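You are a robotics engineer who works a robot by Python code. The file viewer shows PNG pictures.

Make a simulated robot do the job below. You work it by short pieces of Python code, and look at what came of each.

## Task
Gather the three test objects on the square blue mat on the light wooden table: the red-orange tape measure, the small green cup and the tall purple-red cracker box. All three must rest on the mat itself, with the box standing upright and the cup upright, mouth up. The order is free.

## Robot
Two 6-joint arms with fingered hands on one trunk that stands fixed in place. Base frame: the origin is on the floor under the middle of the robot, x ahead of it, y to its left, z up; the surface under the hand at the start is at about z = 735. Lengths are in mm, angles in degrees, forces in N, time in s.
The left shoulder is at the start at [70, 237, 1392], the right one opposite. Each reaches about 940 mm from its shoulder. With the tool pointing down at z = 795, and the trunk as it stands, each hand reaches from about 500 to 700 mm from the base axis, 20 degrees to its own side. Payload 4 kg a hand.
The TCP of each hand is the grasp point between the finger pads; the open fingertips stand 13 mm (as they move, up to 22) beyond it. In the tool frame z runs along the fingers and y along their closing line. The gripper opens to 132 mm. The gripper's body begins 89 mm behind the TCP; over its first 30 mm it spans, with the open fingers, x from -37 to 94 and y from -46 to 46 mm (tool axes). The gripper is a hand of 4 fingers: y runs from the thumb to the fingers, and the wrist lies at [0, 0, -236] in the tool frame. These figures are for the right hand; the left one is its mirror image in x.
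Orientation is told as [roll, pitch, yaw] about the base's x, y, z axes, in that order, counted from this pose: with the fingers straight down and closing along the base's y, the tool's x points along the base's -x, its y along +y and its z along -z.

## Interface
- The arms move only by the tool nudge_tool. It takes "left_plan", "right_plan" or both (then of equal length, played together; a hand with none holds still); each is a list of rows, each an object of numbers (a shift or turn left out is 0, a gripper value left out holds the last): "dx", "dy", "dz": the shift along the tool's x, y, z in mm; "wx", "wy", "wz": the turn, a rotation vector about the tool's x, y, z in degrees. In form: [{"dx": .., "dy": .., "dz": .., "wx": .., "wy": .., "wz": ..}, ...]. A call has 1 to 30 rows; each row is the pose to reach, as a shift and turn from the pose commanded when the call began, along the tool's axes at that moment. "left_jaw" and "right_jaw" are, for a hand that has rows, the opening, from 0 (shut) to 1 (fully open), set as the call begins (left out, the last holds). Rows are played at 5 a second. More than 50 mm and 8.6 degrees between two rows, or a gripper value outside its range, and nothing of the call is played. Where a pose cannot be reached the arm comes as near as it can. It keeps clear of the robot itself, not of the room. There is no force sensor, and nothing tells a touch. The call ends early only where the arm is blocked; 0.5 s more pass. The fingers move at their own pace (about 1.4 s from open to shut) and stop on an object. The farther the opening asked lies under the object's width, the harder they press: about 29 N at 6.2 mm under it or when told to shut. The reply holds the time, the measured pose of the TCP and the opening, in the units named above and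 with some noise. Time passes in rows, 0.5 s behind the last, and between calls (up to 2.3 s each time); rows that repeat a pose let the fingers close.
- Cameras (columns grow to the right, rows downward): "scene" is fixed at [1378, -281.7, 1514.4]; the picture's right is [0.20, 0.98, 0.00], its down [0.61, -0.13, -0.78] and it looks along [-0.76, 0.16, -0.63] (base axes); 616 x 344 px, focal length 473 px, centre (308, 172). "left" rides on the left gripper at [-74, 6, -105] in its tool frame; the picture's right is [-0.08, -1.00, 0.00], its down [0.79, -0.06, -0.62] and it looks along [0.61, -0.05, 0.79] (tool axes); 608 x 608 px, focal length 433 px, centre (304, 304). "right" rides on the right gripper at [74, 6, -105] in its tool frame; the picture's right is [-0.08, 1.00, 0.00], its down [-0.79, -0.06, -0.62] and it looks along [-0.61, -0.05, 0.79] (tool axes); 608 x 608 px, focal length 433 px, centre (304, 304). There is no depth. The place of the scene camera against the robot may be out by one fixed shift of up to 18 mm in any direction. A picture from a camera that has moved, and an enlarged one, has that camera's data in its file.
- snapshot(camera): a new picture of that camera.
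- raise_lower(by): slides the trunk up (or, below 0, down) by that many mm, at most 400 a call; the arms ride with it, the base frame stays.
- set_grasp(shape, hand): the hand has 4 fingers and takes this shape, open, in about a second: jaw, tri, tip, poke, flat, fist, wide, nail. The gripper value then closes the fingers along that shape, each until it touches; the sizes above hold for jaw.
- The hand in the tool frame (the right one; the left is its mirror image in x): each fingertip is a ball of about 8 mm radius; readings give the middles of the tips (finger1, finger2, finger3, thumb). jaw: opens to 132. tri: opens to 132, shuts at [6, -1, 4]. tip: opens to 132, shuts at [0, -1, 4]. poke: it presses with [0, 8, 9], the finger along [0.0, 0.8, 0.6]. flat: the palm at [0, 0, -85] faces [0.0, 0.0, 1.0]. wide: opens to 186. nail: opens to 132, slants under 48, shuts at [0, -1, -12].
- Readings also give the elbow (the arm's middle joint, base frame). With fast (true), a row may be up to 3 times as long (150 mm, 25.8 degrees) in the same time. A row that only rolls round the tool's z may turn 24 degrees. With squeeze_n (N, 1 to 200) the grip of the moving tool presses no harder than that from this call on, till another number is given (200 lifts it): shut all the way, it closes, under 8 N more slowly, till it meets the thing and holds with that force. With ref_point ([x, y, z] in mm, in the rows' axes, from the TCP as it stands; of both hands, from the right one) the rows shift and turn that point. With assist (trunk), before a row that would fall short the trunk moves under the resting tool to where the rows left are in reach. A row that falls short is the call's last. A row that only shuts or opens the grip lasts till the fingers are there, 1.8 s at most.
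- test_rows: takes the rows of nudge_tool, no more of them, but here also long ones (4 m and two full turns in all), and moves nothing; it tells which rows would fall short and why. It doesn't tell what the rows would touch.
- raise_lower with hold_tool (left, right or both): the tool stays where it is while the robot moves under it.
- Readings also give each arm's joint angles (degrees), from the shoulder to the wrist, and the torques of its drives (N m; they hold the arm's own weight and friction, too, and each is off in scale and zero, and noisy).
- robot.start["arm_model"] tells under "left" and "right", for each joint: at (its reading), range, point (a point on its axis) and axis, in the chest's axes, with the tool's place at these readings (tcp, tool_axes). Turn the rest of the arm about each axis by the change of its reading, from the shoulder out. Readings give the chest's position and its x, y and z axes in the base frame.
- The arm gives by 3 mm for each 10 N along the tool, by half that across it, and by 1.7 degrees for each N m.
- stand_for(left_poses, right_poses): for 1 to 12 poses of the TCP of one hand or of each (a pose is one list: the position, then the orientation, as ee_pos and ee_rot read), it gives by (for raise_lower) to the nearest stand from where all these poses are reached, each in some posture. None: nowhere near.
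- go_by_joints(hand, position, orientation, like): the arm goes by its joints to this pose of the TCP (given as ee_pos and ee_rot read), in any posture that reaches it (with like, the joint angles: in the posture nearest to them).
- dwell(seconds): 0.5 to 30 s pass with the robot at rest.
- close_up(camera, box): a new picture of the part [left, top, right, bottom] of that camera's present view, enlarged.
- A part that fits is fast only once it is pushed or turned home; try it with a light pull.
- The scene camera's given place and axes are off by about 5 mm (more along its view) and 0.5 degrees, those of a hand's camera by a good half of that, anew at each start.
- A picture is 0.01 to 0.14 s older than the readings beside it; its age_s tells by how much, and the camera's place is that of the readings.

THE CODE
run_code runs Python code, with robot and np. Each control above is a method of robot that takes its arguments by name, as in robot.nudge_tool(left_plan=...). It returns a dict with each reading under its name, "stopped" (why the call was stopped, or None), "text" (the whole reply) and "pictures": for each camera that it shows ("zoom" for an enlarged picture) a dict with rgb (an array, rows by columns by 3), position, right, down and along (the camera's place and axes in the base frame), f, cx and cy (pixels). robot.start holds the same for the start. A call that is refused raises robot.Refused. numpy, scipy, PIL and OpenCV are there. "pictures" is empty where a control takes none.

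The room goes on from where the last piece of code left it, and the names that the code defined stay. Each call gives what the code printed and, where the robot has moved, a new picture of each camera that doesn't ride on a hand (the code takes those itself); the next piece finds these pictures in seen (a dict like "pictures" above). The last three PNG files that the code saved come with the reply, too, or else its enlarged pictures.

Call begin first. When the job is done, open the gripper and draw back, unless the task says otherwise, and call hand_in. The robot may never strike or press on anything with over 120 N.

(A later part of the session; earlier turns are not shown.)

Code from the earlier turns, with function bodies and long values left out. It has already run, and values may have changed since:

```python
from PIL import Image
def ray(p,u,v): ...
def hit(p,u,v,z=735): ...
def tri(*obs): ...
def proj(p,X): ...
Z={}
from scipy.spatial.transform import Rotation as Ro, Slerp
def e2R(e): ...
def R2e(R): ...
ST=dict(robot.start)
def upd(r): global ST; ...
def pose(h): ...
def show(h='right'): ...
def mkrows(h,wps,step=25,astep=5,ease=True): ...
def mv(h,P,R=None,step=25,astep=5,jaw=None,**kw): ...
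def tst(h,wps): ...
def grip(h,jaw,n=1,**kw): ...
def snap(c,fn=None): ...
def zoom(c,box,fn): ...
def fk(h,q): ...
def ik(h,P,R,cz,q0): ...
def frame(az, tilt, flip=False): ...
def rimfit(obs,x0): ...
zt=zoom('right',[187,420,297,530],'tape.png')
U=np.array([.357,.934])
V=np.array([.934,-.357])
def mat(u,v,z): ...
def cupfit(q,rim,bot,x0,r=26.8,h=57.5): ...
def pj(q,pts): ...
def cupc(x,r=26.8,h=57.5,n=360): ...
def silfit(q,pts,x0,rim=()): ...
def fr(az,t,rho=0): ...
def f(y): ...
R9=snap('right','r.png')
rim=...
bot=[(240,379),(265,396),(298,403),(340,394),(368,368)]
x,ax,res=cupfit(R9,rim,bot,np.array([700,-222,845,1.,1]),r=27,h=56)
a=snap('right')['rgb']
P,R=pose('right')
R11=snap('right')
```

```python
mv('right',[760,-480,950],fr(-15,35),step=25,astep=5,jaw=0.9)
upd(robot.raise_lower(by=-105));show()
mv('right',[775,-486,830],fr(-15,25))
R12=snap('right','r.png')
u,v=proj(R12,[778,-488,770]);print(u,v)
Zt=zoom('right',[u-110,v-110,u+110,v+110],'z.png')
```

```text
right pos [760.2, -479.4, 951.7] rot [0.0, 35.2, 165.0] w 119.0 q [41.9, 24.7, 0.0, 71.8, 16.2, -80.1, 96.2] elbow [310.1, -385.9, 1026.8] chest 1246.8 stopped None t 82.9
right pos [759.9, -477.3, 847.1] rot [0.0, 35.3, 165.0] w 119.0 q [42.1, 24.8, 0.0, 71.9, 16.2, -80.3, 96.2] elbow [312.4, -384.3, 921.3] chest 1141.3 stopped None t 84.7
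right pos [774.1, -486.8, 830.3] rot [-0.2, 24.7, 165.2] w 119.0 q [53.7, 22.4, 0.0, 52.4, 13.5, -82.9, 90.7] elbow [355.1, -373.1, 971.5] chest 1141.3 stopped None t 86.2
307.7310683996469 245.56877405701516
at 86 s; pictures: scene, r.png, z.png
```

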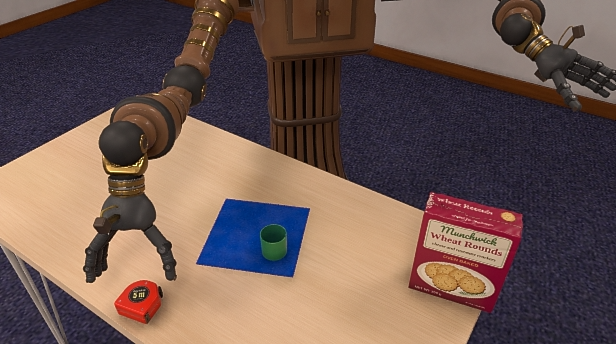

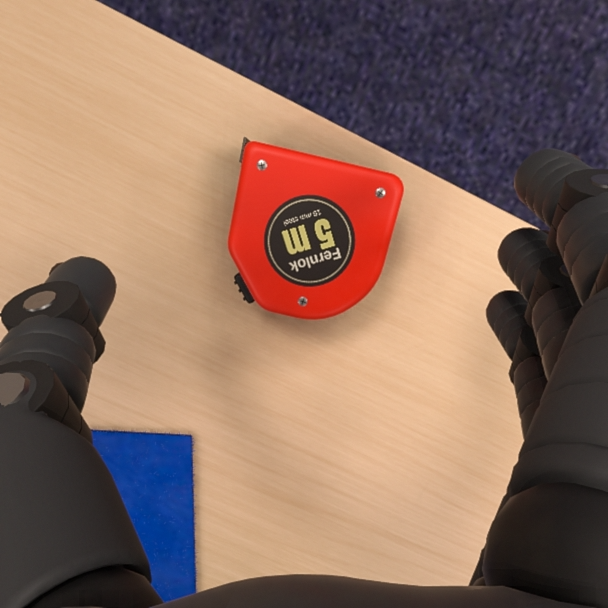

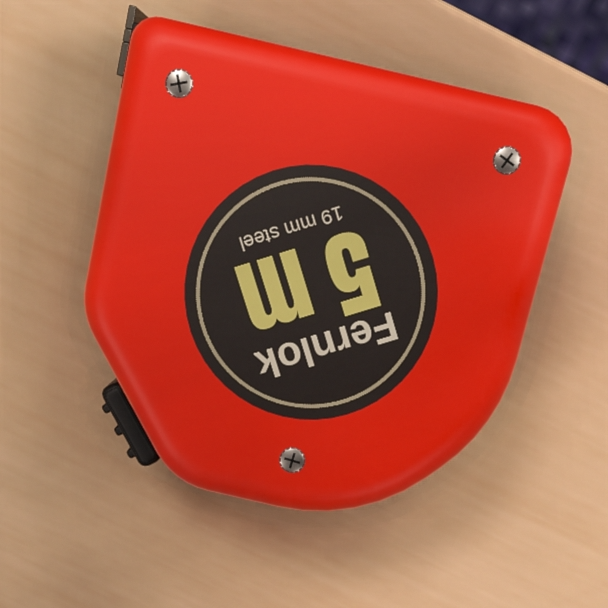

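```python
for a,b in [((179,83),(381,464)),((507,160),(136,402)),((292,460),(348,295))]:
    print(tri((Zt,*a),(zt,*b)))
O={}
for n,(u,v) in dict(A=(135,18),B=(575,115),L1=(128,60),L2=(86,300),R1=(571,160),R2=(512,380),T1=(170,17),T2=(540,107),bot=(330,510),bl=(180,480),sl1=(103,390),sl2=(145,465),logo=(311,292)).items():
    O[n]=hit(Zt,u,v,770);print(n,O[n])
for a,b in [('L2','L1'),('R2','R1'),('T1','T2')]:
    d=O[b]-O[a];print(a,b,np.degrees(np.arctan2(d[1],d[0])),np.linalg.norm(d))
print(hit(R12,193,435,737))
```

```text
(array([ 815.2, -480.9,  774.1]), [0.1, 0.1])
(array([ 789.2, -523.3,  773.9]), [0.0, 0.0])
(array([ 756. , -478.3,  773.7]), [0.1, 0.1])
A [ 826.5 -477.6  770. ]
B [ 792.  -535.3  770. ]
L1 [ 821.3 -474.5  770. ]
L2 [ 789.9 -455.5  770. ]
R1 [ 786.  -532.9  770. ]
R2 [ 756.6 -515.   770. ]
T1 [ 824.9 -482.6  770. ]
T2 [ 794.8 -530.7  770. ]
bot [ 745.4 -481.1  770. ]
bl [ 757.8 -459.6  770. ]
sl1 [ 775.6 -452.9  770. ]
sl2 [ 762. -455.  770.]
logo [ 779.8 -489.4  770. ]
L2 L1 -31.123337239172802 36.68319127073648
R2 R1 -31.332934061827785 34.41273804705634
T1 T2 -122.01388543027369 56.75415249773315
[ 694.  -389.4  737. ]
at 86 s; pictures: none, as the robot has not moved
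```

```python
RT=fr(-31,20)
TP=np.array([782.4,-490.9,761])
tst('right',[(TP+[0,0,50],RT),(TP,RT)])
mv('right',TP+[0,0,50],RT,jaw=100/132)
mv('right',TP,RT,step=10)
a=snap('right')['rgb']
Image.fromarray(a).save('r.png')
Z3=zoom('scene',[80,255,200,335],'z.png')
```

```text
every row is in reach
right fingertips at the last pose, as now bent (base frame): [[768.0, -561.0, 763.0], [750.0, -550.0, 755.0], [731.0, -539.0, 748.0], [820.0, -434.0, 757.0]]
right pos [783.6, -491.4, 809.0] rot [0.1, 20.2, 148.7] w 99.2 q [62.3, 18.9, 0.0, 35.1, 3.3, -79.2, 105.8] elbow [385.8, -353.6, 1012.1] chest 1141.3 stopped None t 87.9
right pos [781.1, -490.5, 761.9] rot [0.0, 20.2, 148.8] w 99.3 q [61.3, 18.4, 0.0, 29.1, 3.2, -72.1, 106.0] elbow [381.7, -350.4, 1006.6] chest 1141.3 stopped None t 89.8
at 90 s; pictures: scene, r.png, z.png
```

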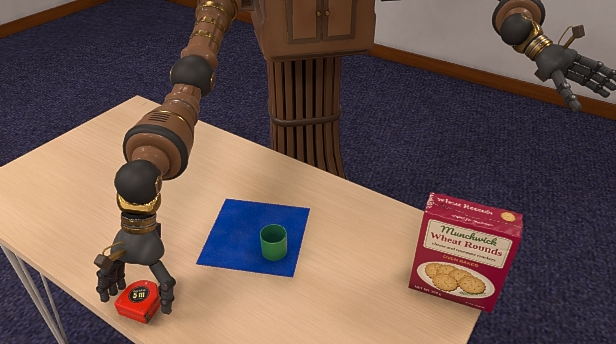

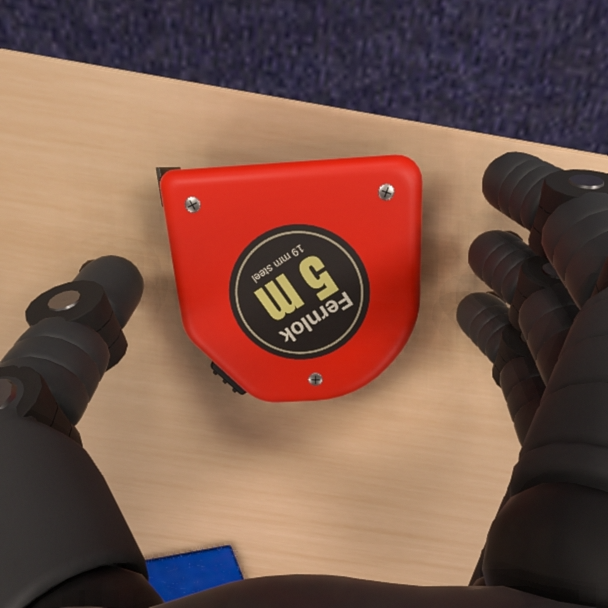

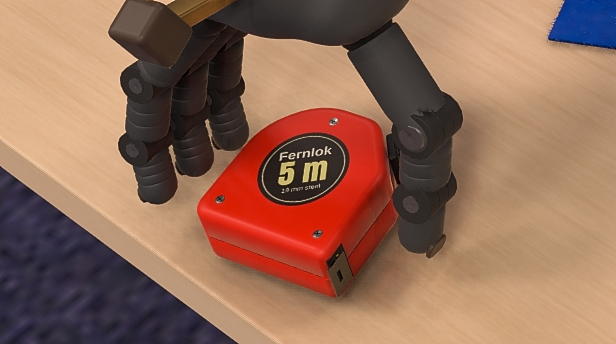

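```python
grip('right',58/132,n=8,squeeze_n=12)
a=snap('right')['rgb']
P,R=pose('right');TZ=P[2]
mv('right',P+[0,0,15],R,step=5)
upd(robot.dwell(seconds=1));show();print(ST['right_fingertips'])
R13=snap('right')
Image.fromarray(np.hstack([a,R13['rgb']])).save('r.png')
Z3=zoom('scene',[80,255,200,335],'z.png')
```

```text
right pos [781.2, -490.6, 761.9] rot [0.0, 20.2, 148.8] w 62.5 q [61.3, 18.4, 0.0, 29.0, 3.2, -72.1, 106.0] elbow [381.7, -350.4, 1006.6] chest 1141.3 stopped None t 92.5
[[23.4, 37.3, 5.0], [-0.6, 36.7, 4.8], [-23.1, 34.7, 5.0], [0.6, -45.4, 3.1]]
right pos [782.0, -491.3, 776.9] rot [0.0, 20.2, 148.8] w 62.9 q [61.1, 18.5, 0.0, 32.0, 3.4, -74.8, 106.1] elbow [383.9, -353.2, 1005.3] chest 1141.9 stopped None t 93.7
right pos [782.4, -491.2, 778.7] rot [0.0, 20.2, 148.8] w 62.9 q [61.3, 18.5, 0.0, 31.7, 3.3, -74.8, 106.0] elbow [382.8, -350.3, 1010.1] chest 1141.9 stopped None t 94.7
[[23.4, 37.3, 5.0], [-0.6, 36.7, 4.8], [-23.1, 34.7, 5.0], [0.6, -45.4, 3.1]]
at 95 s; pictures: scene, r.png, z.png
```

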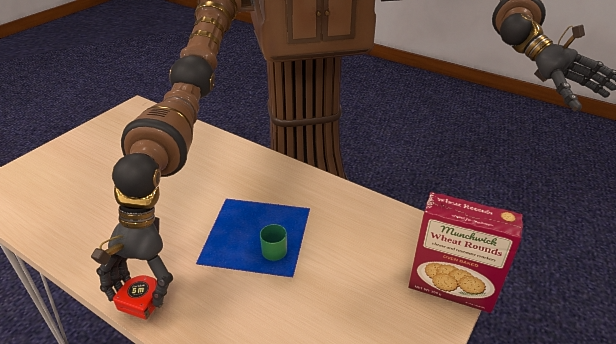

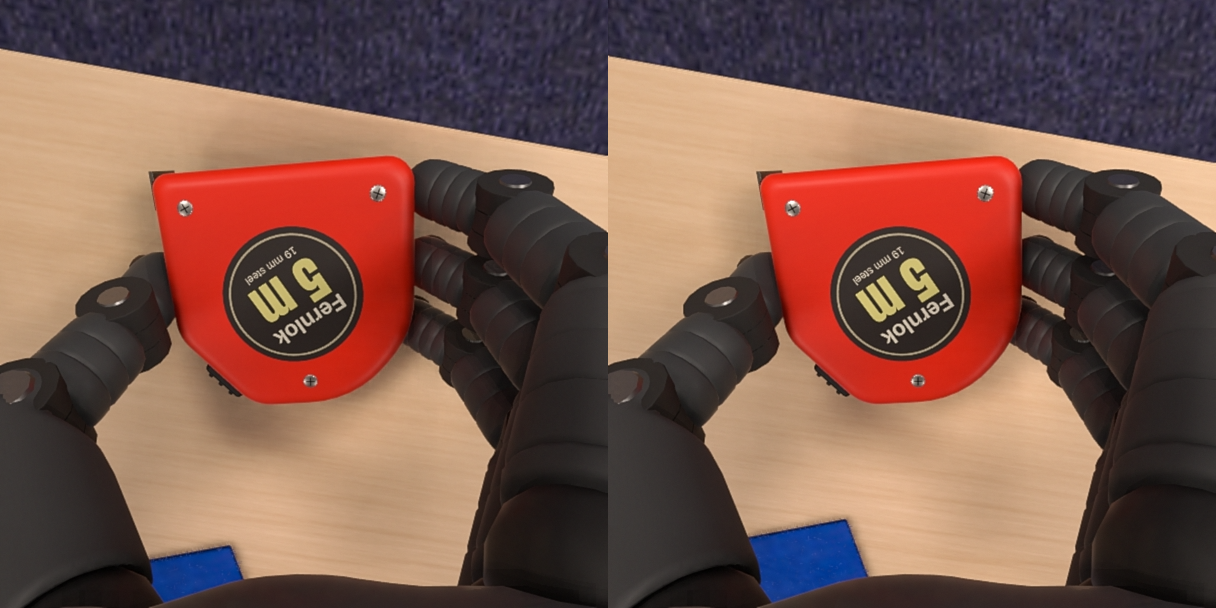

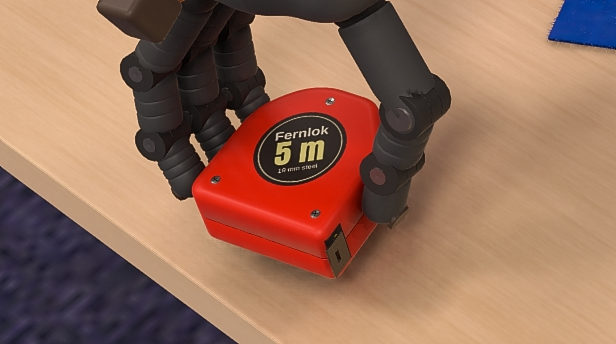

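```python
upd(robot.raise_lower(by=60));show()
RT2=fr(69,20.2)
T=mat(-45,54,TZ+2)
tst('right',[(mat(-75,60,835),RT2),(T+[0,0,40],RT2),(T,RT2)])
print(ik('right',T,RT2,1200,ST['right_joint angles']))
mv('right',mat(-75,60,835),RT2,step=15,astep=5)
mv('right',T+[0,0,30],RT2,step=12)
R14=snap('right','r.png');print(ST['right_fingertips'])
Z3=zoom('scene',[170,170,340,290],'z.png')
```

```text
right pos [782.2, -490.3, 837.5] rot [0.0, 20.1, 148.8] w 62.9 q [61.3, 18.6, 0.0, 31.7, 3.3, -74.8, 106.0] elbow [385.0, -350.0, 1062.7] chest 1200.4 stopped None t 96.0
every row is in reach
right fingertips at the last pose, as now bent (base frame): [[713.0, -307.0, 768.0], [705.0, -327.0, 760.0], [694.0, -346.0, 752.0], [628.0, -298.0, 762.0]]
(array([ 37.6,  16.5,   0. ,  63. ,  33. , -96.2,  16.5]), np.float64(3.1501730554388585e-13), array([ 305.2, -338.5,  947.3]))
right pos [665.9, -345.2, 835.4] rot [-0.2, 20.1, -111.0] w 63.1 q [40.5, 21.2, 0.0, 68.8, 37.4, -104.9, 19.2] elbow [311.6, -363.8, 967.6] chest 1200.2 stopped None t 101.1
right pos [672.3, -314.5, 794.5] rot [-0.2, 20.1, -111.1] w 63.0 q [38.6, 17.1, 0.0, 66.4, 33.7, -100.3, 18.6] elbow [306.2, -345.3, 953.4] chest 1200.2 stopped None t 103.5
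[[23.4, 37.3, 5.0], [-0.3, 36.8, 6.2], [-23.1, 34.7, 5.0], [0.6, -45.4, 3.1]]
at 104 s; pictures: scene, r.png, z.png
```

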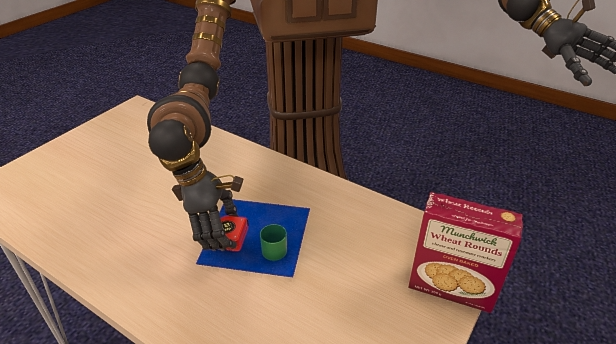

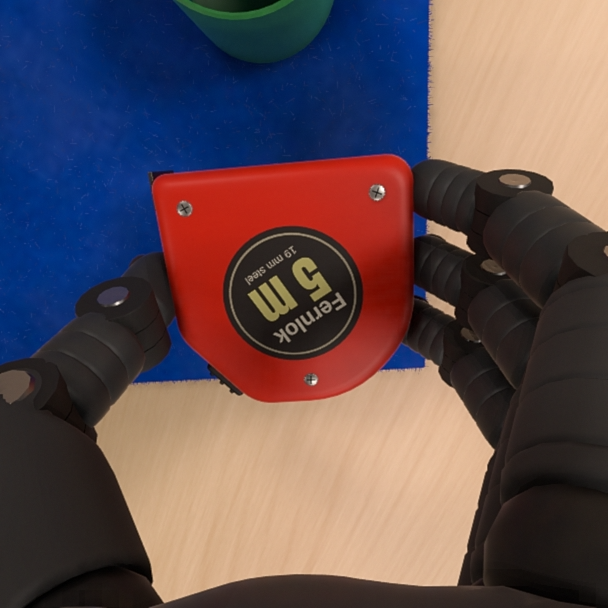

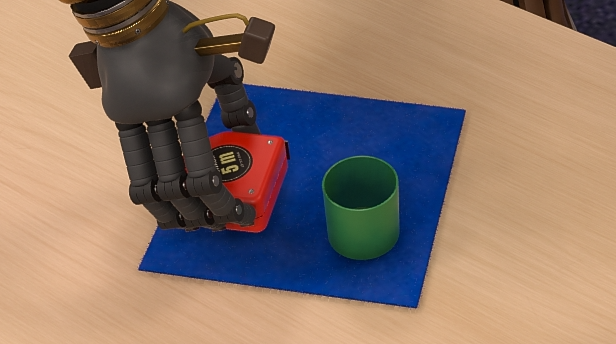

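```python
T=mat(-43,52,TZ+1.5)
mv('right',T+[0,0,8],RT2,step=8)
mv('right',T,RT2,step=3)
upd(robot.dwell(seconds=0.5));show()
grip('right',76/132,n=3)
grip('right',98/132,n=3)
P,R=pose('right')
mv('right',P+[-4,-10,75],R,step=15)
R15=snap('right','r.png')
Z3=zoom('scene',[170,170,340,290],'z.png')
```

```text
right pos [669.4, -311.2, 771.7] rot [0.1, 20.1, -110.8] w 63.0 q [37.1, 16.6, 0.0, 65.1, 33.2, -97.3, 17.3] elbow [301.9, -337.7, 948.7] chest 1200.2 stopped None t 104.8
right pos [669.3, -313.6, 764.0] rot [0.2, 20.1, -110.8] w 63.0 q [37.1, 16.5, 0.0, 64.0, 33.1, -96.3, 16.8] elbow [301.9, -337.7, 948.7] chest 1200.3 stopped None t 105.9
right pos [669.3, -313.5, 763.9] rot [0.1, 20.1, -110.8] w 62.5 q [37.1, 16.5, 0.0, 64.0, 33.1, -96.4, 16.8] elbow [301.9, -337.7, 948.7] chest 1200.3 stopped None t 106.4
right pos [670.3, -312.9, 763.9] rot [0.2, 20.1, -110.8] w 76.3 q [37.1, 16.5, 0.0, 63.8, 33.0, -96.1, 16.7] elbow [299.0, -337.9, 948.3] chest 1200.2 stopped None t 108.0
[[23.2, 46.6, 5.2], [0.0, 46.5, 6.0], [-22.8, 45.0, 4.5], [-0.2, -47.5, 3.8]]
right pos [670.3, -313.0, 764.0] rot [0.2, 20.1, -110.8] w 96.2 q [37.1, 16.5, 0.0, 63.8, 33.0, -96.1, 16.7] elbow [299.0, -337.9, 948.3] chest 1200.2 stopped None t 109.4
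[[23.0, 57.3, 5.2], [-0.2, 56.6, 5.7], [-22.9, 55.3, 4.3], [-0.5, -58.3, 4.4]]
right pos [664.1, -322.2, 837.1] rot [0.2, 20.1, -110.8] w 96.2 q [39.4, 19.1, 0.0, 71.9, 36.0, -105.5, 21.2] elbow [308.7, -353.9, 958.5] chest 1200.2 stopped None t 111.5
at 111 s; pictures: scene, r.png, z.png
```

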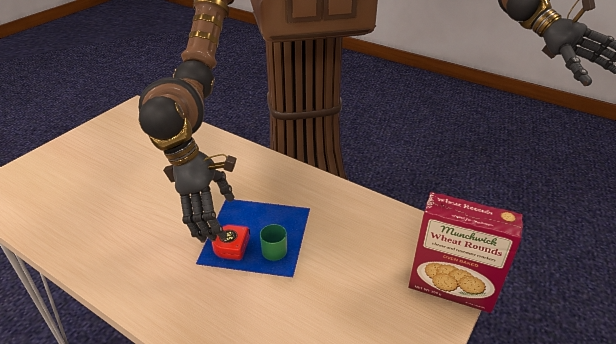

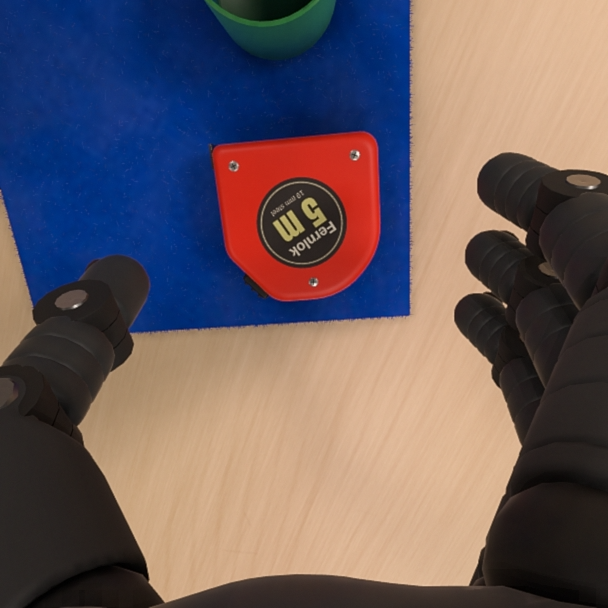

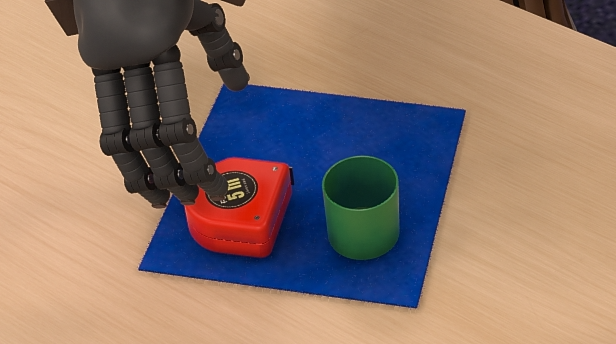

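```python
mv('right',[680,-290,920],fr(62,50),jaw=1.0)
mv('right',[740,-70,960],fr(56,75))
R16=snap('right','r0.png')
mv('right',[755,-30,1010],fr(56,75))
R17=snap('right','r.png')
```

```text
right pos [680.6, -290.6, 921.6] rot [-0.3, 50.3, -118.5] w 131.6 q [34.6, 27.9, 0.0, 78.5, 70.5, -89.8, 32.7] elbow [274.3, -403.3, 956.9] chest 1200.2 stopped None t 113.6
right pos [740.3, -68.0, 958.6] rot [0.0, 74.9, -123.9] w 131.6 q [32.1, 2.9, 0.0, 81.2, 63.6, -67.4, 33.8] elbow [285.1, -254.7, 914.8] chest 1200.2 stopped None t 116.4
right pos [754.8, -32.9, 1011.2] rot [0.0, 74.8, -123.8] w 131.6 q [37.5, -1.8, 0.0, 81.1, 56.9, -69.4, 39.2] elbow [311.7, -223.0, 934.8] chest 1200.2 stopped None t 117.7
at 118 s; pictures: scene, r0.png, r.png
```

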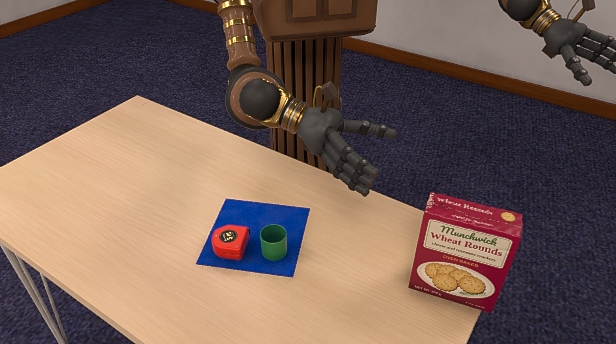

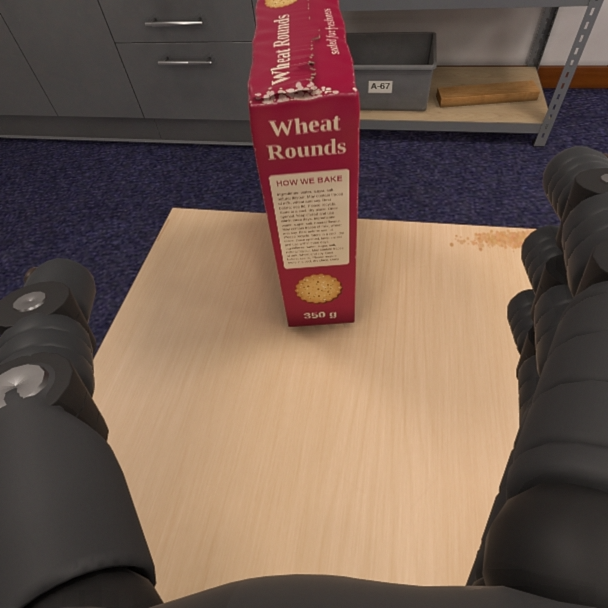

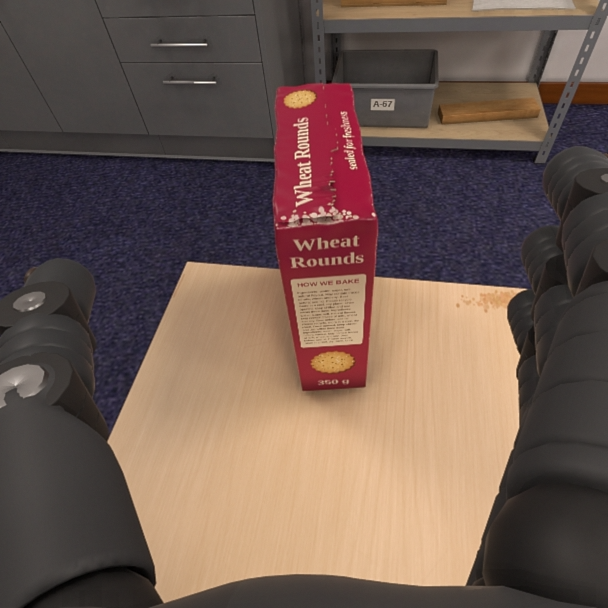

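```python
print('bottom near',hit(R16,289,326),hit(R16,355,322),hit(R17,302,390),hit(R17,366,387))
print('top near',tri((R16,249,105),(R17,274,226)),tri((R16,359,94),(R17,378,220)))
print('scene',tri((R17,378,220),(Z['box'],221,80)),tri((R17,274,226),(Z['box'],235,37)),tri((R17,349,84),(Z['box'],429,134)),tri((R17,277,87),(Z['box'],431,84)))
for z in (945,955,965):
    c=[hit(R17,*p_,z) for p_ in [(274,226),(378,220),(349,84),(277,87)]];print(z,c)
    print([ (round(np.degrees(np.arctan2(*(c[j]-c[i])[[1,0]])),1),round(np.linalg.norm(c[j]-c[i]),1)) for i,j in [(0,3),(1,2),(0,1),(3,2)]])
```

```text
bottom near [794.6  60.1 735. ] [844.  27. 735.] [791.9  60.3 735. ] [841.9  26.5 735. ]
top near (array([795.4,  63.5, 940.2]), [1.2, 1.2]) (array([841.2,  27.3, 943.5]), [0.6, 0.6])
scene (array([839.5,  31.3, 947.2]), [5.2, 5.2]) (array([792.1,  64.6, 946.2]), [4.8, 4.8]) (array([925.7, 165.2, 944.1]), [5.1, 5.1]) (array([878.5, 195.4, 946.6]), [4.5, 4.5])
945 [array([792.1,  59.2, 945. ]), array([839.5,  26.4, 945. ]), array([921.3, 154.8, 945. ]), array([878. , 189.5, 945. ])]
[(np.float64(56.6), np.float64(156.1)), (np.float64(57.5), np.float64(152.3)), (np.float64(-34.8), np.float64(57.7)), (np.float64(-38.7), np.float64(55.5))]
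955 [array([787.3,  49.3, 955. ]), array([831.8,  18.4, 955. ]), array([908.7, 139.1, 955. ]), array([868. , 171.8, 955. ])]
[(np.float64(56.6), np.float64(146.7)), (np.float64(57.5), np.float64(143.1)), (np.float64(-34.8), np.float64(54.2)), (np.float64(-38.7), np.float64(52.2))]
965 [array([782.5,  39.4, 965. ]), array([824.2,  10.5, 965. ]), array([896.1, 123.5, 965. ]), array([858.1, 154. , 965. ])]
[(np.float64(56.6), np.float64(137.2)), (np.float64(57.5), np.float64(133.9)), (np.float64(-34.8), np.float64(50.7)), (np.float64(-38.7), np.float64(48.8))]
at 118 s; pictures: none, as the robot has not moved
```

```python
BE=np.array([818,43.5]);BA=np.array([np.cos(np.radians(56.6)),np.sin(np.radians(56.6))]);BL=np.array([-BA[1],BA[0]])
def bx(s,z,l=0): return np.r_[BE+s*BA+l*BL,z]
RX=fr(56.6,78)
upd(robot.raise_lower(by=-105));show()
tst('right',[(bx(-35,885,-3),RX),(bx(58,885,-3),RX)])
mv('right',bx(-35,885,-3),RX,step=15,jaw=112/132)
R18=snap('right','r.png')
print([proj(R18,bx(0,z,l)) for z in(735,943) for l in (30,-30)])
```

```text
right pos [755.4, -32.3, 907.0] rot [0.1, 74.9, -123.7] w 131.6 q [37.5, -1.9, 0.0, 81.0, 56.9, -69.3, 39.0] elbow [311.4, -226.9, 833.0] chest 1097.5 stopped None t 119.5
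every row is in reach
right fingertips at the last pose, as now bent (base frame): [[920.0, 57.0, 905.0], [918.0, 54.0, 883.0], [915.0, 49.0, 860.0], [792.0, 135.0, 883.0]]
right pos [802.4, 13.3, 885.4] rot [-0.3, 78.3, -123.8] w 111.8 q [43.7, -6.0, 0.0, 63.4, 60.7, -60.4, 27.7] elbow [339.1, -197.9, 862.2] chest 1097.5 stopped None t 121.4
[array([268.3, 410.2]), array([366.4, 405.2]), array([150.6,  27.1]), array([393.7,   3.7])]
at 121 s; pictures: scene, r.png
```

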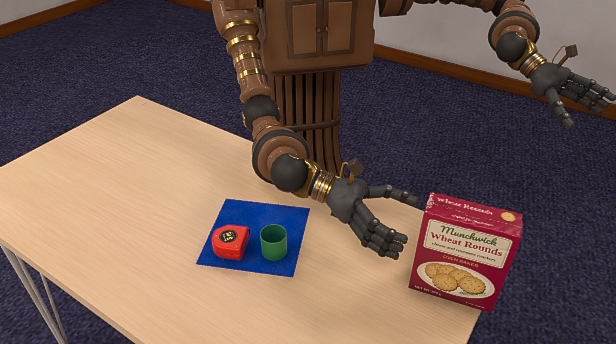

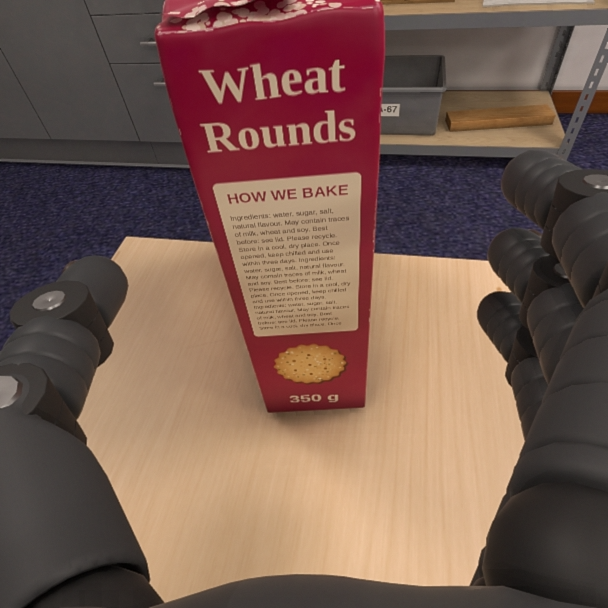

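```python
mv('right',bx(40,885,-2),RX,step=12)
mv('right',bx(57,885,-2),RX,step=6)
R19=snap('right','r.png')
Z3=zoom('scene',[360,165,560,325],'z.png')
```

```text
right pos [839.6, 74.5, 884.0] rot [0.5, 77.9, -123.0] w 111.8 q [54.2, -10.8, 0.0, 43.5, 61.6, -52.4, 20.1] elbow [375.2, -168.3, 918.2] chest 1097.5 stopped None t 123.7
right pos [853.0, 90.1, 884.6] rot [0.6, 77.9, -122.7] w 111.8 q [59.1, -11.8, 0.0, 34.0, 64.7, -49.1, 15.5] elbow [388.4, -160.1, 944.0] chest 1097.5 stopped None t 125.2
at 125 s; pictures: scene, r.png, z.png
```

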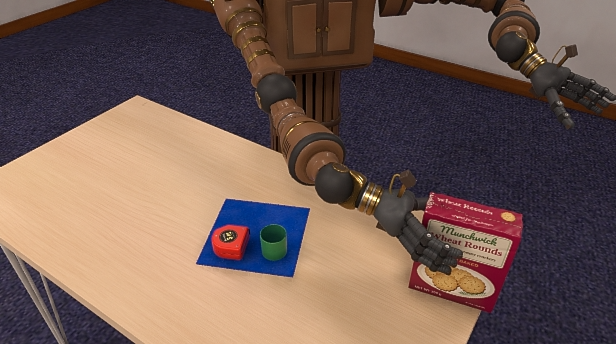

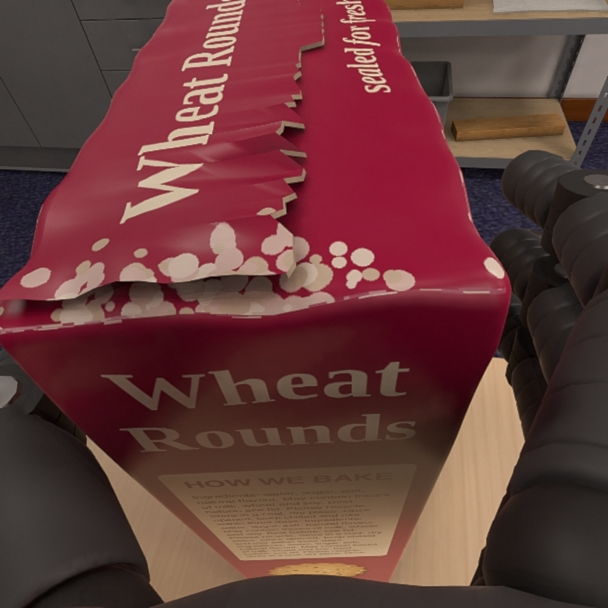

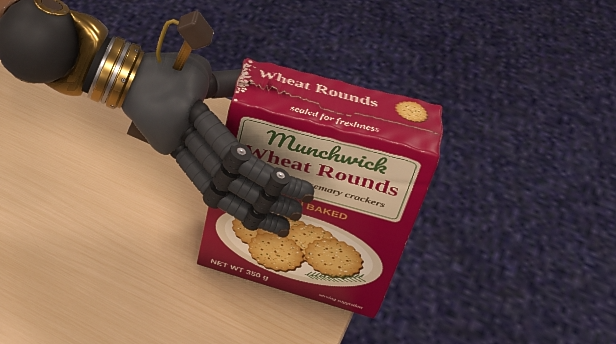

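```python
mv('right',bx(58,885,-1.5),RX)
grip('right',72/132,n=3,squeeze_n=18)
grip('right',49/132,n=6,squeeze_n=18)
R20=snap('right')
P,R=pose('right');BP=P.copy();BR=R.copy()
mv('right',P+[0,0,15],R,step=5)
upd(robot.dwell(seconds=1));show();print(ST['right_fingertips'])
R21=snap('right')
Image.fromarray(np.hstack([R20['rgb'],R21['rgb']])).save('r.png')
Z3=zoom('scene',[360,165,560,325],'z.png')
```

```text
right pos [850.9, 90.9, 884.8] rot [0.4, 78.1, -123.2] w 111.8 q [58.4, -11.9, 0.0, 35.4, 63.9, -49.3, 16.4] elbow [387.5, -162.0, 941.9] chest 1097.5 stopped None t 125.7
right pos [850.9, 90.9, 884.6] rot [0.5, 77.9, -122.9] w 70.8 q [58.4, -11.9, 0.0, 35.3, 63.9, -49.4, 16.4] elbow [387.5, -162.0, 941.9] chest 1097.5 stopped None t 127.7
[[22.9, 43.0, 5.9], [0.4, 43.6, 5.3], [-23.0, 44.4, 5.2], [0.2, -44.9, 2.8]]
right pos [849.6, 92.5, 884.3] rot [0.2, 77.9, -123.2] w 54.4 q [58.5, -11.9, 0.0, 35.2, 63.9, -49.3, 16.4] elbow [387.5, -162.0, 941.9] chest 1097.5 stopped None t 129.9
[[23.2, 34.6, 4.1], [0.1, 35.4, 4.5], [-22.5, 34.8, 5.0], [0.4, -37.4, 3.6]]
right pos [851.0, 91.5, 899.1] rot [-0.9, 78.1, -124.4] w 54.2 q [58.7, -12.0, 0.0, 37.4, 62.3, -50.3, 19.2] elbow [385.2, -163.1, 939.3] chest 1097.6 stopped None t 131.3
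right pos [851.0, 91.6, 899.0] rot [-0.9, 78.2, -124.4] w 54.2 q [58.7, -12.0, 0.0, 37.4, 62.4, -50.3, 19.2] elbow [385.2, -163.1, 939.3] chest 1097.6 stopped None t 132.3
[[23.2, 34.6, 4.1], [0.1, 35.4, 4.5], [-22.5, 34.8, 5.0], [0.4, -37.4, 3.6]]
at 132 s; pictures: scene, r.png, z.png
```

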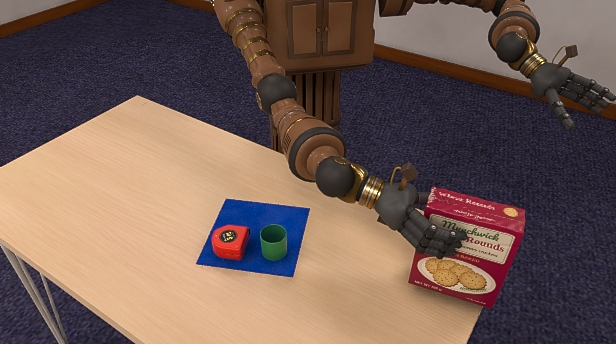

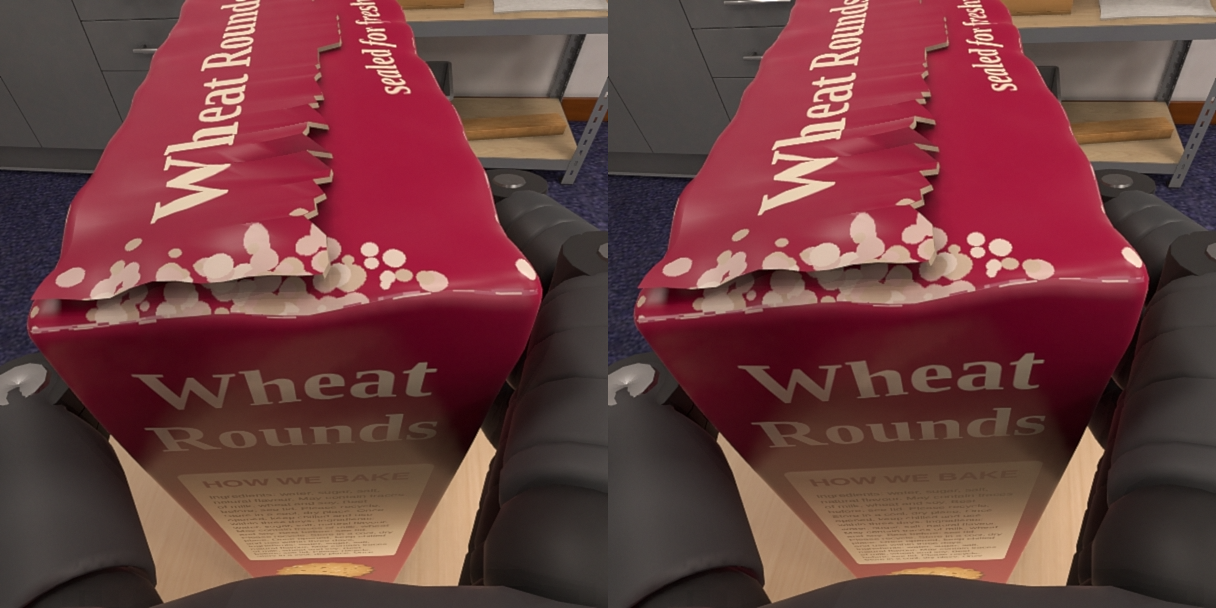

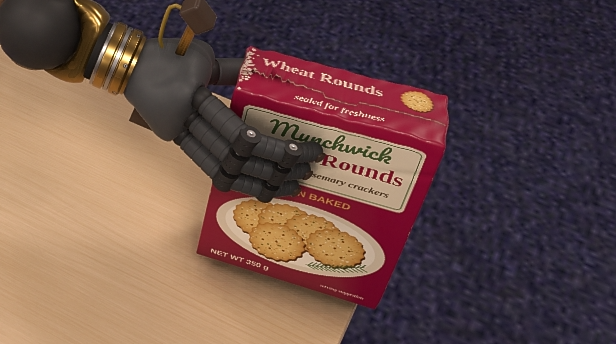

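```python
upd(robot.raise_lower(by=90));show()
RX2=Ro.from_euler('z',69.1-56.6,degrees=True).as_matrix()@BR
T=mat(-21,-52,BP[2]+2)
tst('right',[([680,-60,985],RX2),(T+[0,0,95],RX2),(T,RX2)])
print(ik('right',T,RX2,1187,ST['right_joint angles']))
mv('right',[680,-60,985],RX2,step=16)
a=snap('right')['rgb']
mv('right',T+[0,0,90],RX2,step=16)
R22=snap('right');print(ST['right_fingertips'])
Image.fromarray(np.hstack([a,R22['rgb']])).save('r.png')
Z3=zoom('scene',[150,80,390,290],'z.png')
```

```text
right pos [851.5, 90.1, 987.3] rot [-1.0, 78.0, -124.4] w 54.2 q [58.7, -11.9, 0.0, 37.2, 62.5, -50.2, 19.0] elbow [384.6, -163.9, 1028.4] chest 1187.7 stopped None t 134.0
every row is in reach
right fingertips at the last pose, as now bent (base frame): [[616.0, -256.0, 910.0], [615.0, -261.0, 887.0], [613.0, -265.0, 865.0], [547.0, -237.0, 887.0]]
(array([ 11.1,  35.3,   0. ,  87.7, 109.4, -73.2,  13.6]), np.float64(4.999136693763551e-13), array([ 157.6, -443.8,  906.3]))
right pos [679.0, -59.0, 988.1] rot [0.2, 77.9, -110.9] w 54.2 q [31.2, 5.4, 0.0, 88.0, 74.1, -78.3, 33.6] elbow [282.1, -269.4, 898.6] chest 1187.7 stopped None t 137.8
right pos [581.3, -254.5, 974.4] rot [0.1, 77.8, -110.7] w 54.2 q [14.7, 41.4, 0.0, 96.0, 111.9, -71.3, 25.3] elbow [166.6, -473.5, 938.6] chest 1187.7 stopped None t 141.4
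[[23.2, 34.6, 4.1], [0.1, 35.4, 4.5], [-22.5, 34.8, 5.0], [0.4, -37.4, 3.6]]
at 141 s; pictures: scene, r.png, z.png
```

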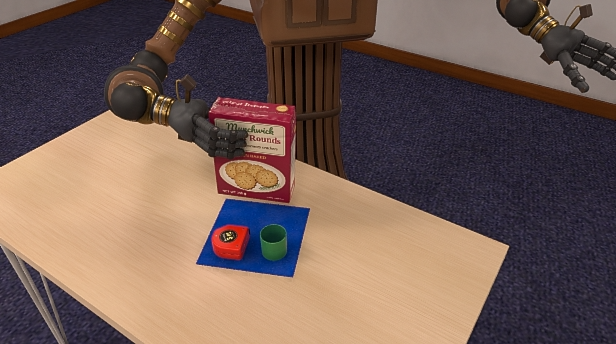

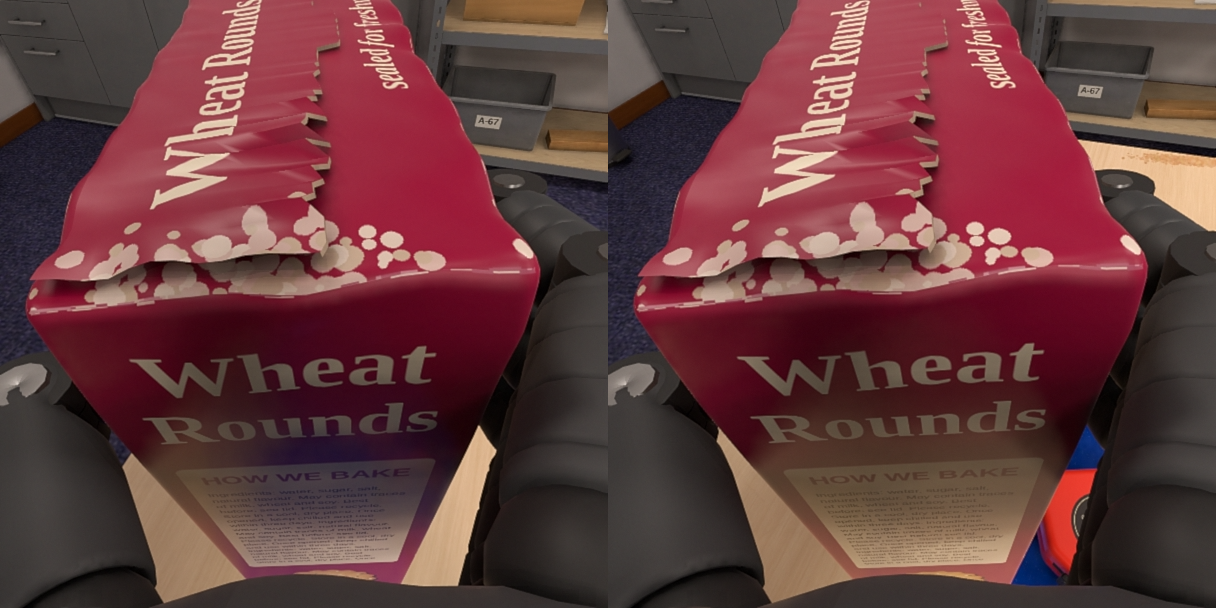

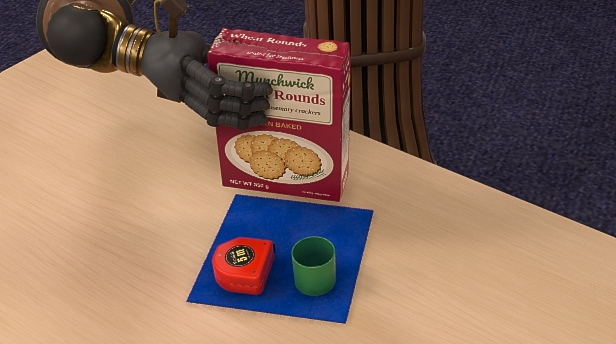

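```python
RX3=Ro.from_rotvec(np.r_[V,0]*1.2,degrees=True).as_matrix()@RX2
print(np.degrees(np.arccos(-RX2[2,2])),np.degrees(np.arccos(-RX3[2,2])))
mv('right',T+[0,0,12],RX3,step=12)
Z4=zoom('scene',[170,120,350,290],'z.png')
Z5=zoom('scene',[190,195,330,280],'z2.png')
```

```text
77.9000748331477 79.09995779348648
right pos [580.5, -254.5, 898.9] rot [0.8, 79.1, -109.9] w 54.2 q [11.4, 36.0, 0.0, 88.4, 110.9, -72.9, 14.1] elbow [158.6, -447.5, 908.6] chest 1187.7 stopped None t 143.4
at 143 s; pictures: scene, z.png, z2.png
```

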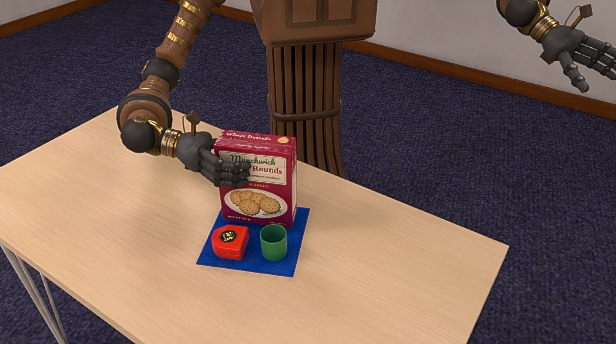

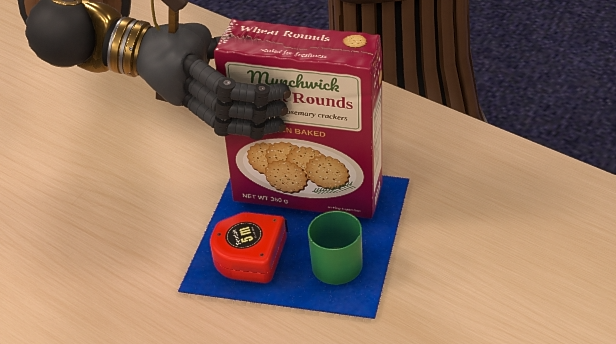

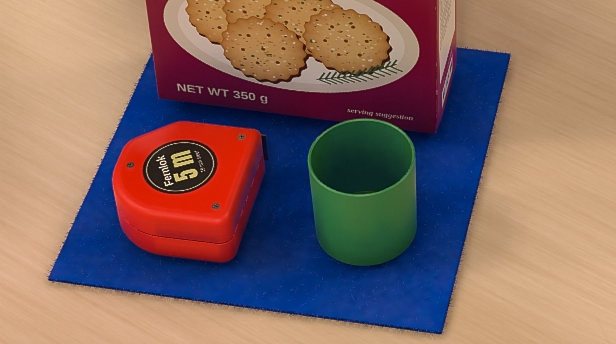

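```python
cs=[hit(Z5,*p_,737) for p_ in [(510,53),(442,333),(48,280)]]
c0=(cs[0]+cs[2])/2
def uv(P_): d=(P_-c0)[:2];return np.array([d@U,d@V])
print([uv(c) for c in cs]);print([uv(hit(Z5,*p_,749)) for p_ in [(159,98),(436,133),(456,71)]])
mv('right',T+[0,0,4],RX3,step=4)
mv('right',T+[0,0,-0.7],RX3,step=2)
upd(robot.dwell(seconds=0.5));show()
R23=snap('right','r.png')
Z5b=zoom('scene',[190,195,330,280],'z2.png')
```

```text
[array([ 105.6, -104.7]), array([104. , 105.9]), array([-105.6,  104.7])]
[array([-83.6, -23.3]), array([ 77. , -21.2]), array([ 79.1, -72.1])]
right pos [582.2, -252.9, 890.5] rot [0.1, 79.2, -111.1] w 54.2 q [11.0, 35.2, 0.0, 87.8, 110.6, -72.5, 13.3] elbow [155.9, -438.9, 905.2] chest 1187.7 stopped None t 144.6
right pos [581.0, -254.5, 888.7] rot [1.0, 79.3, -109.9] w 54.2 q [11.1, 35.1, 0.0, 87.0, 110.8, -73.1, 12.4] elbow [155.4, -444.5, 906.2] chest 1186.4 stopped None t 145.8
right pos [581.1, -254.5, 888.6] rot [0.9, 79.4, -109.9] w 54.2 q [11.1, 35.1, 0.0, 87.1, 110.8, -73.1, 12.4] elbow [155.4, -444.5, 906.2] chest 1186.3 stopped None t 146.3
at 146 s; pictures: scene, r.png, z2.png
```

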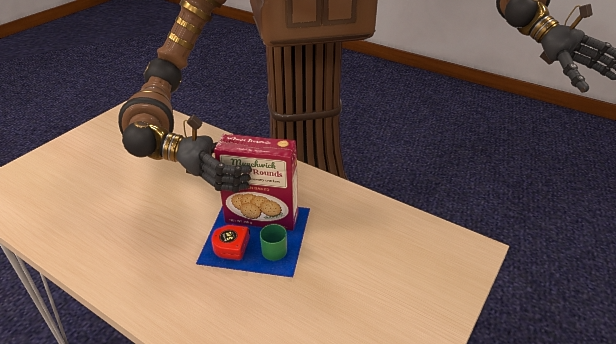

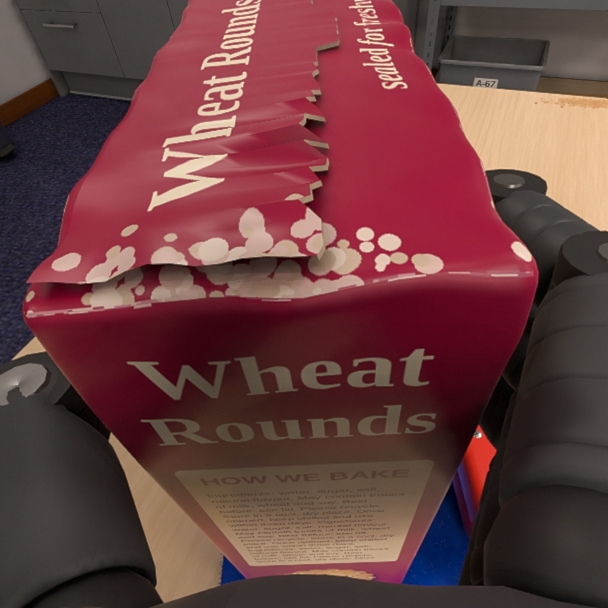

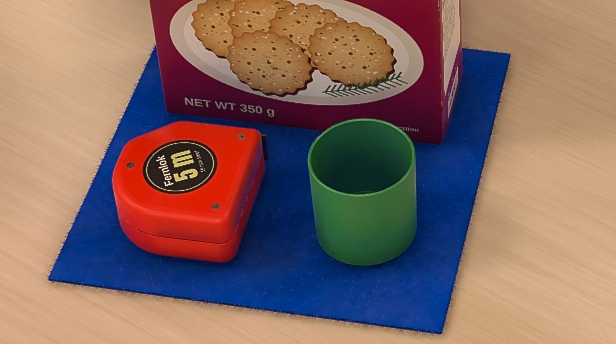

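```python
grip('right',64/132,n=3)
grip('right',110/132,n=5)
a=snap('right')['rgb']
P,R=pose('right')
back=np.r_[-U,0]
tst('right',[(P+back*125+[0,0,10],R),(P+back*165+[0,0,90],R)])
mv('right',P+back*125+[0,0,10],R,step=12)
R24=snap('right')
Image.fromarray(np.hstack([a,R24['rgb']])).save('r.png')
```

```text
right pos [581.0, -254.2, 885.6] rot [0.0, 79.3, -110.8] w 63.1 q [11.2, 34.9, 0.0, 86.8, 110.6, -73.3, 12.3] elbow [158.5, -442.5, 904.4] chest 1186.3 stopped None t 147.6
[[23.9, 39.8, 4.6], [0.1, 39.0, 5.1], [-22.8, 38.6, 4.5], [0.0, -40.9, 2.8]]
right pos [581.0, -254.3, 885.6] rot [0.1, 79.3, -110.6] w 109.5 q [11.2, 34.9, 0.0, 86.8, 110.7, -73.3, 12.3] elbow [158.5, -442.5, 904.4] chest 1186.3 stopped None t 149.6
[[22.3, 62.2, 6.0], [1.1, 62.0, 4.7], [-22.8, 62.1, 4.8], [0.3, -64.0, 3.8]]
every row is in reach
right fingertips at the last pose, as now bent (base frame): [[583.0, -420.0, 997.0], [581.0, -425.0, 975.0], [580.0, -429.0, 952.0], [462.0, -381.0, 975.0]]
right pos [536.7, -371.5, 895.9] rot [0.1, 79.3, -110.6] w 109.5 q [4.6, 51.9, 0.0, 80.2, 131.0, -76.9, 1.0] elbow [120.2, -518.5, 969.1] chest 1186.3 stopped None t 152.8
at 153 s; pictures: scene, r.png
```

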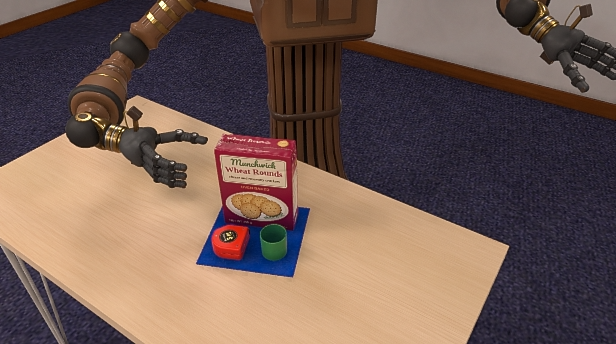

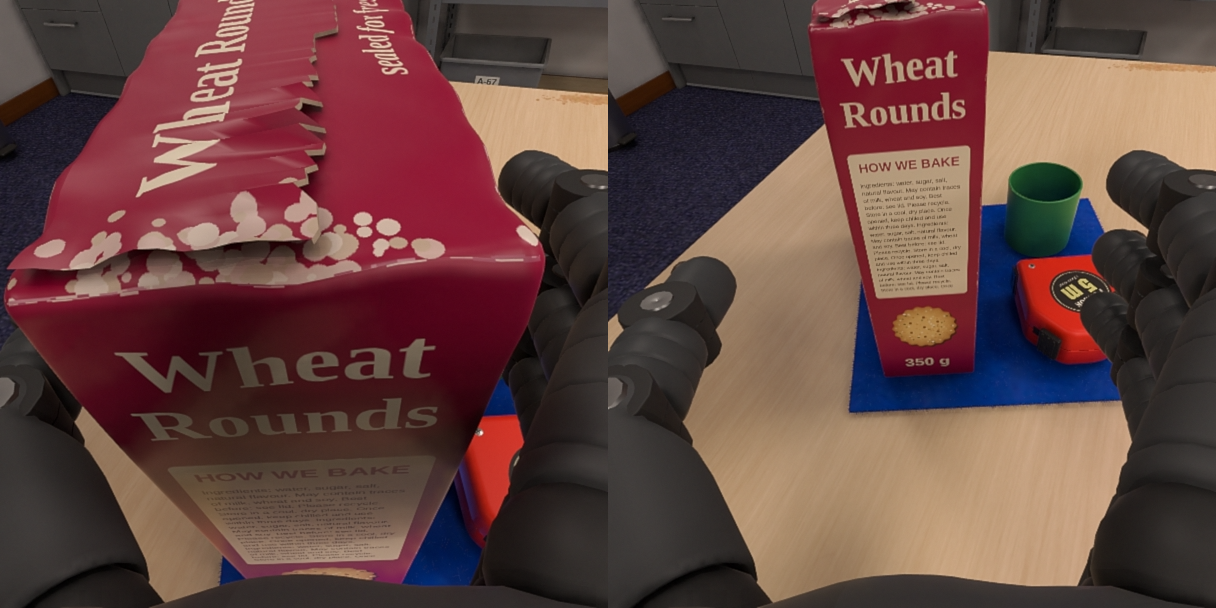

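```python
mv('right',[540,-450,1000],fr(62,65),jaw=1.0)
upd(robot.raise_lower(by=100))
upd(robot.dwell(seconds=3));show();show('left')
R25=snap('right','r.png')
Z6=zoom('scene',[170,120,350,290],'z.png')
Z7=zoom('scene',[190,195,330,280],'z2.png')
```

```text
right pos [539.8, -449.6, 1001.0] rot [0.1, 65.0, -117.8] w 131.6 q [-1.4, 79.2, 0.0, 86.7, 142.8, -66.7, 9.0] elbow [100.5, -588.2, 1119.4] chest 1186.3 stopped None t 154.9
right pos [540.0, -449.5, 1100.0] rot [0.4, 65.0, -117.7] w 131.6 q [-1.5, 79.2, 0.0, 86.8, 142.9, -66.6, 8.9] elbow [99.1, -589.4, 1220.2] chest 1286.4 stopped None t 159.7
left pos [598.6, 520.5, 1126.1] rot [-0.3, -70.4, 25.1] w 131.9 q [-7.0, 77.5, 0.0, 123.7, 9.2, -60.0, 167.0] elbow [90.1, 587.0, 1206.4] chest 1286.4 stopped None t 159.7
at 160 s; pictures: scene, r.png, z.png, z2.png
```

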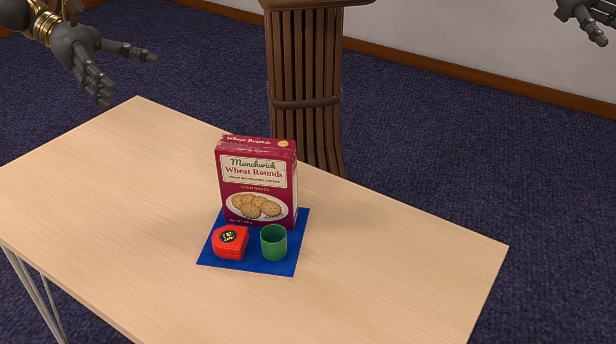

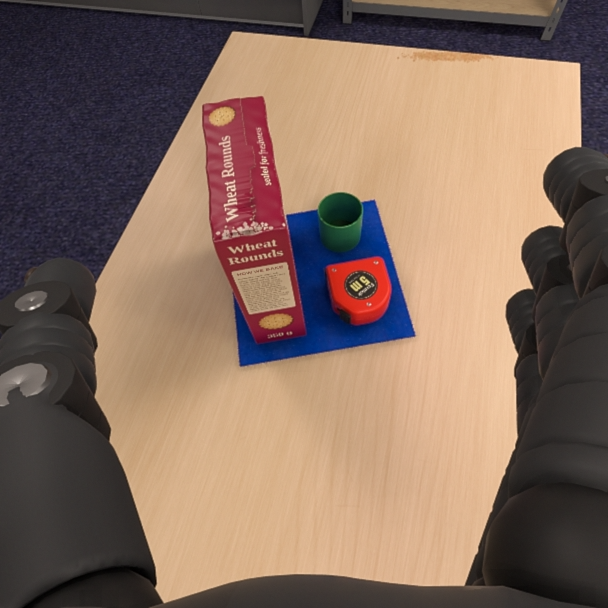

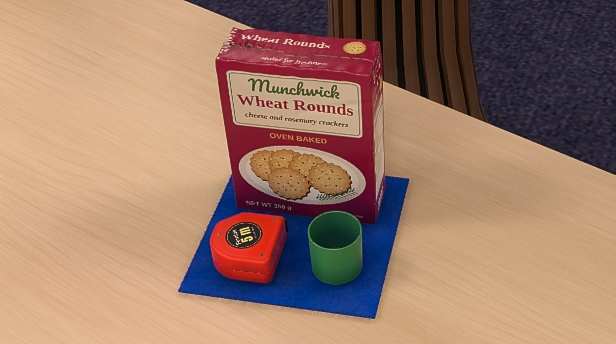

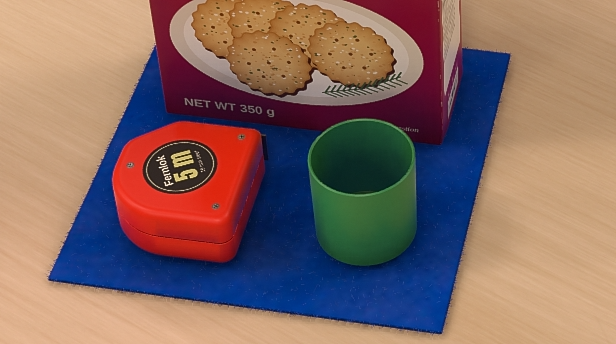

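Request:
hand_in()

```text
Handed in.
```

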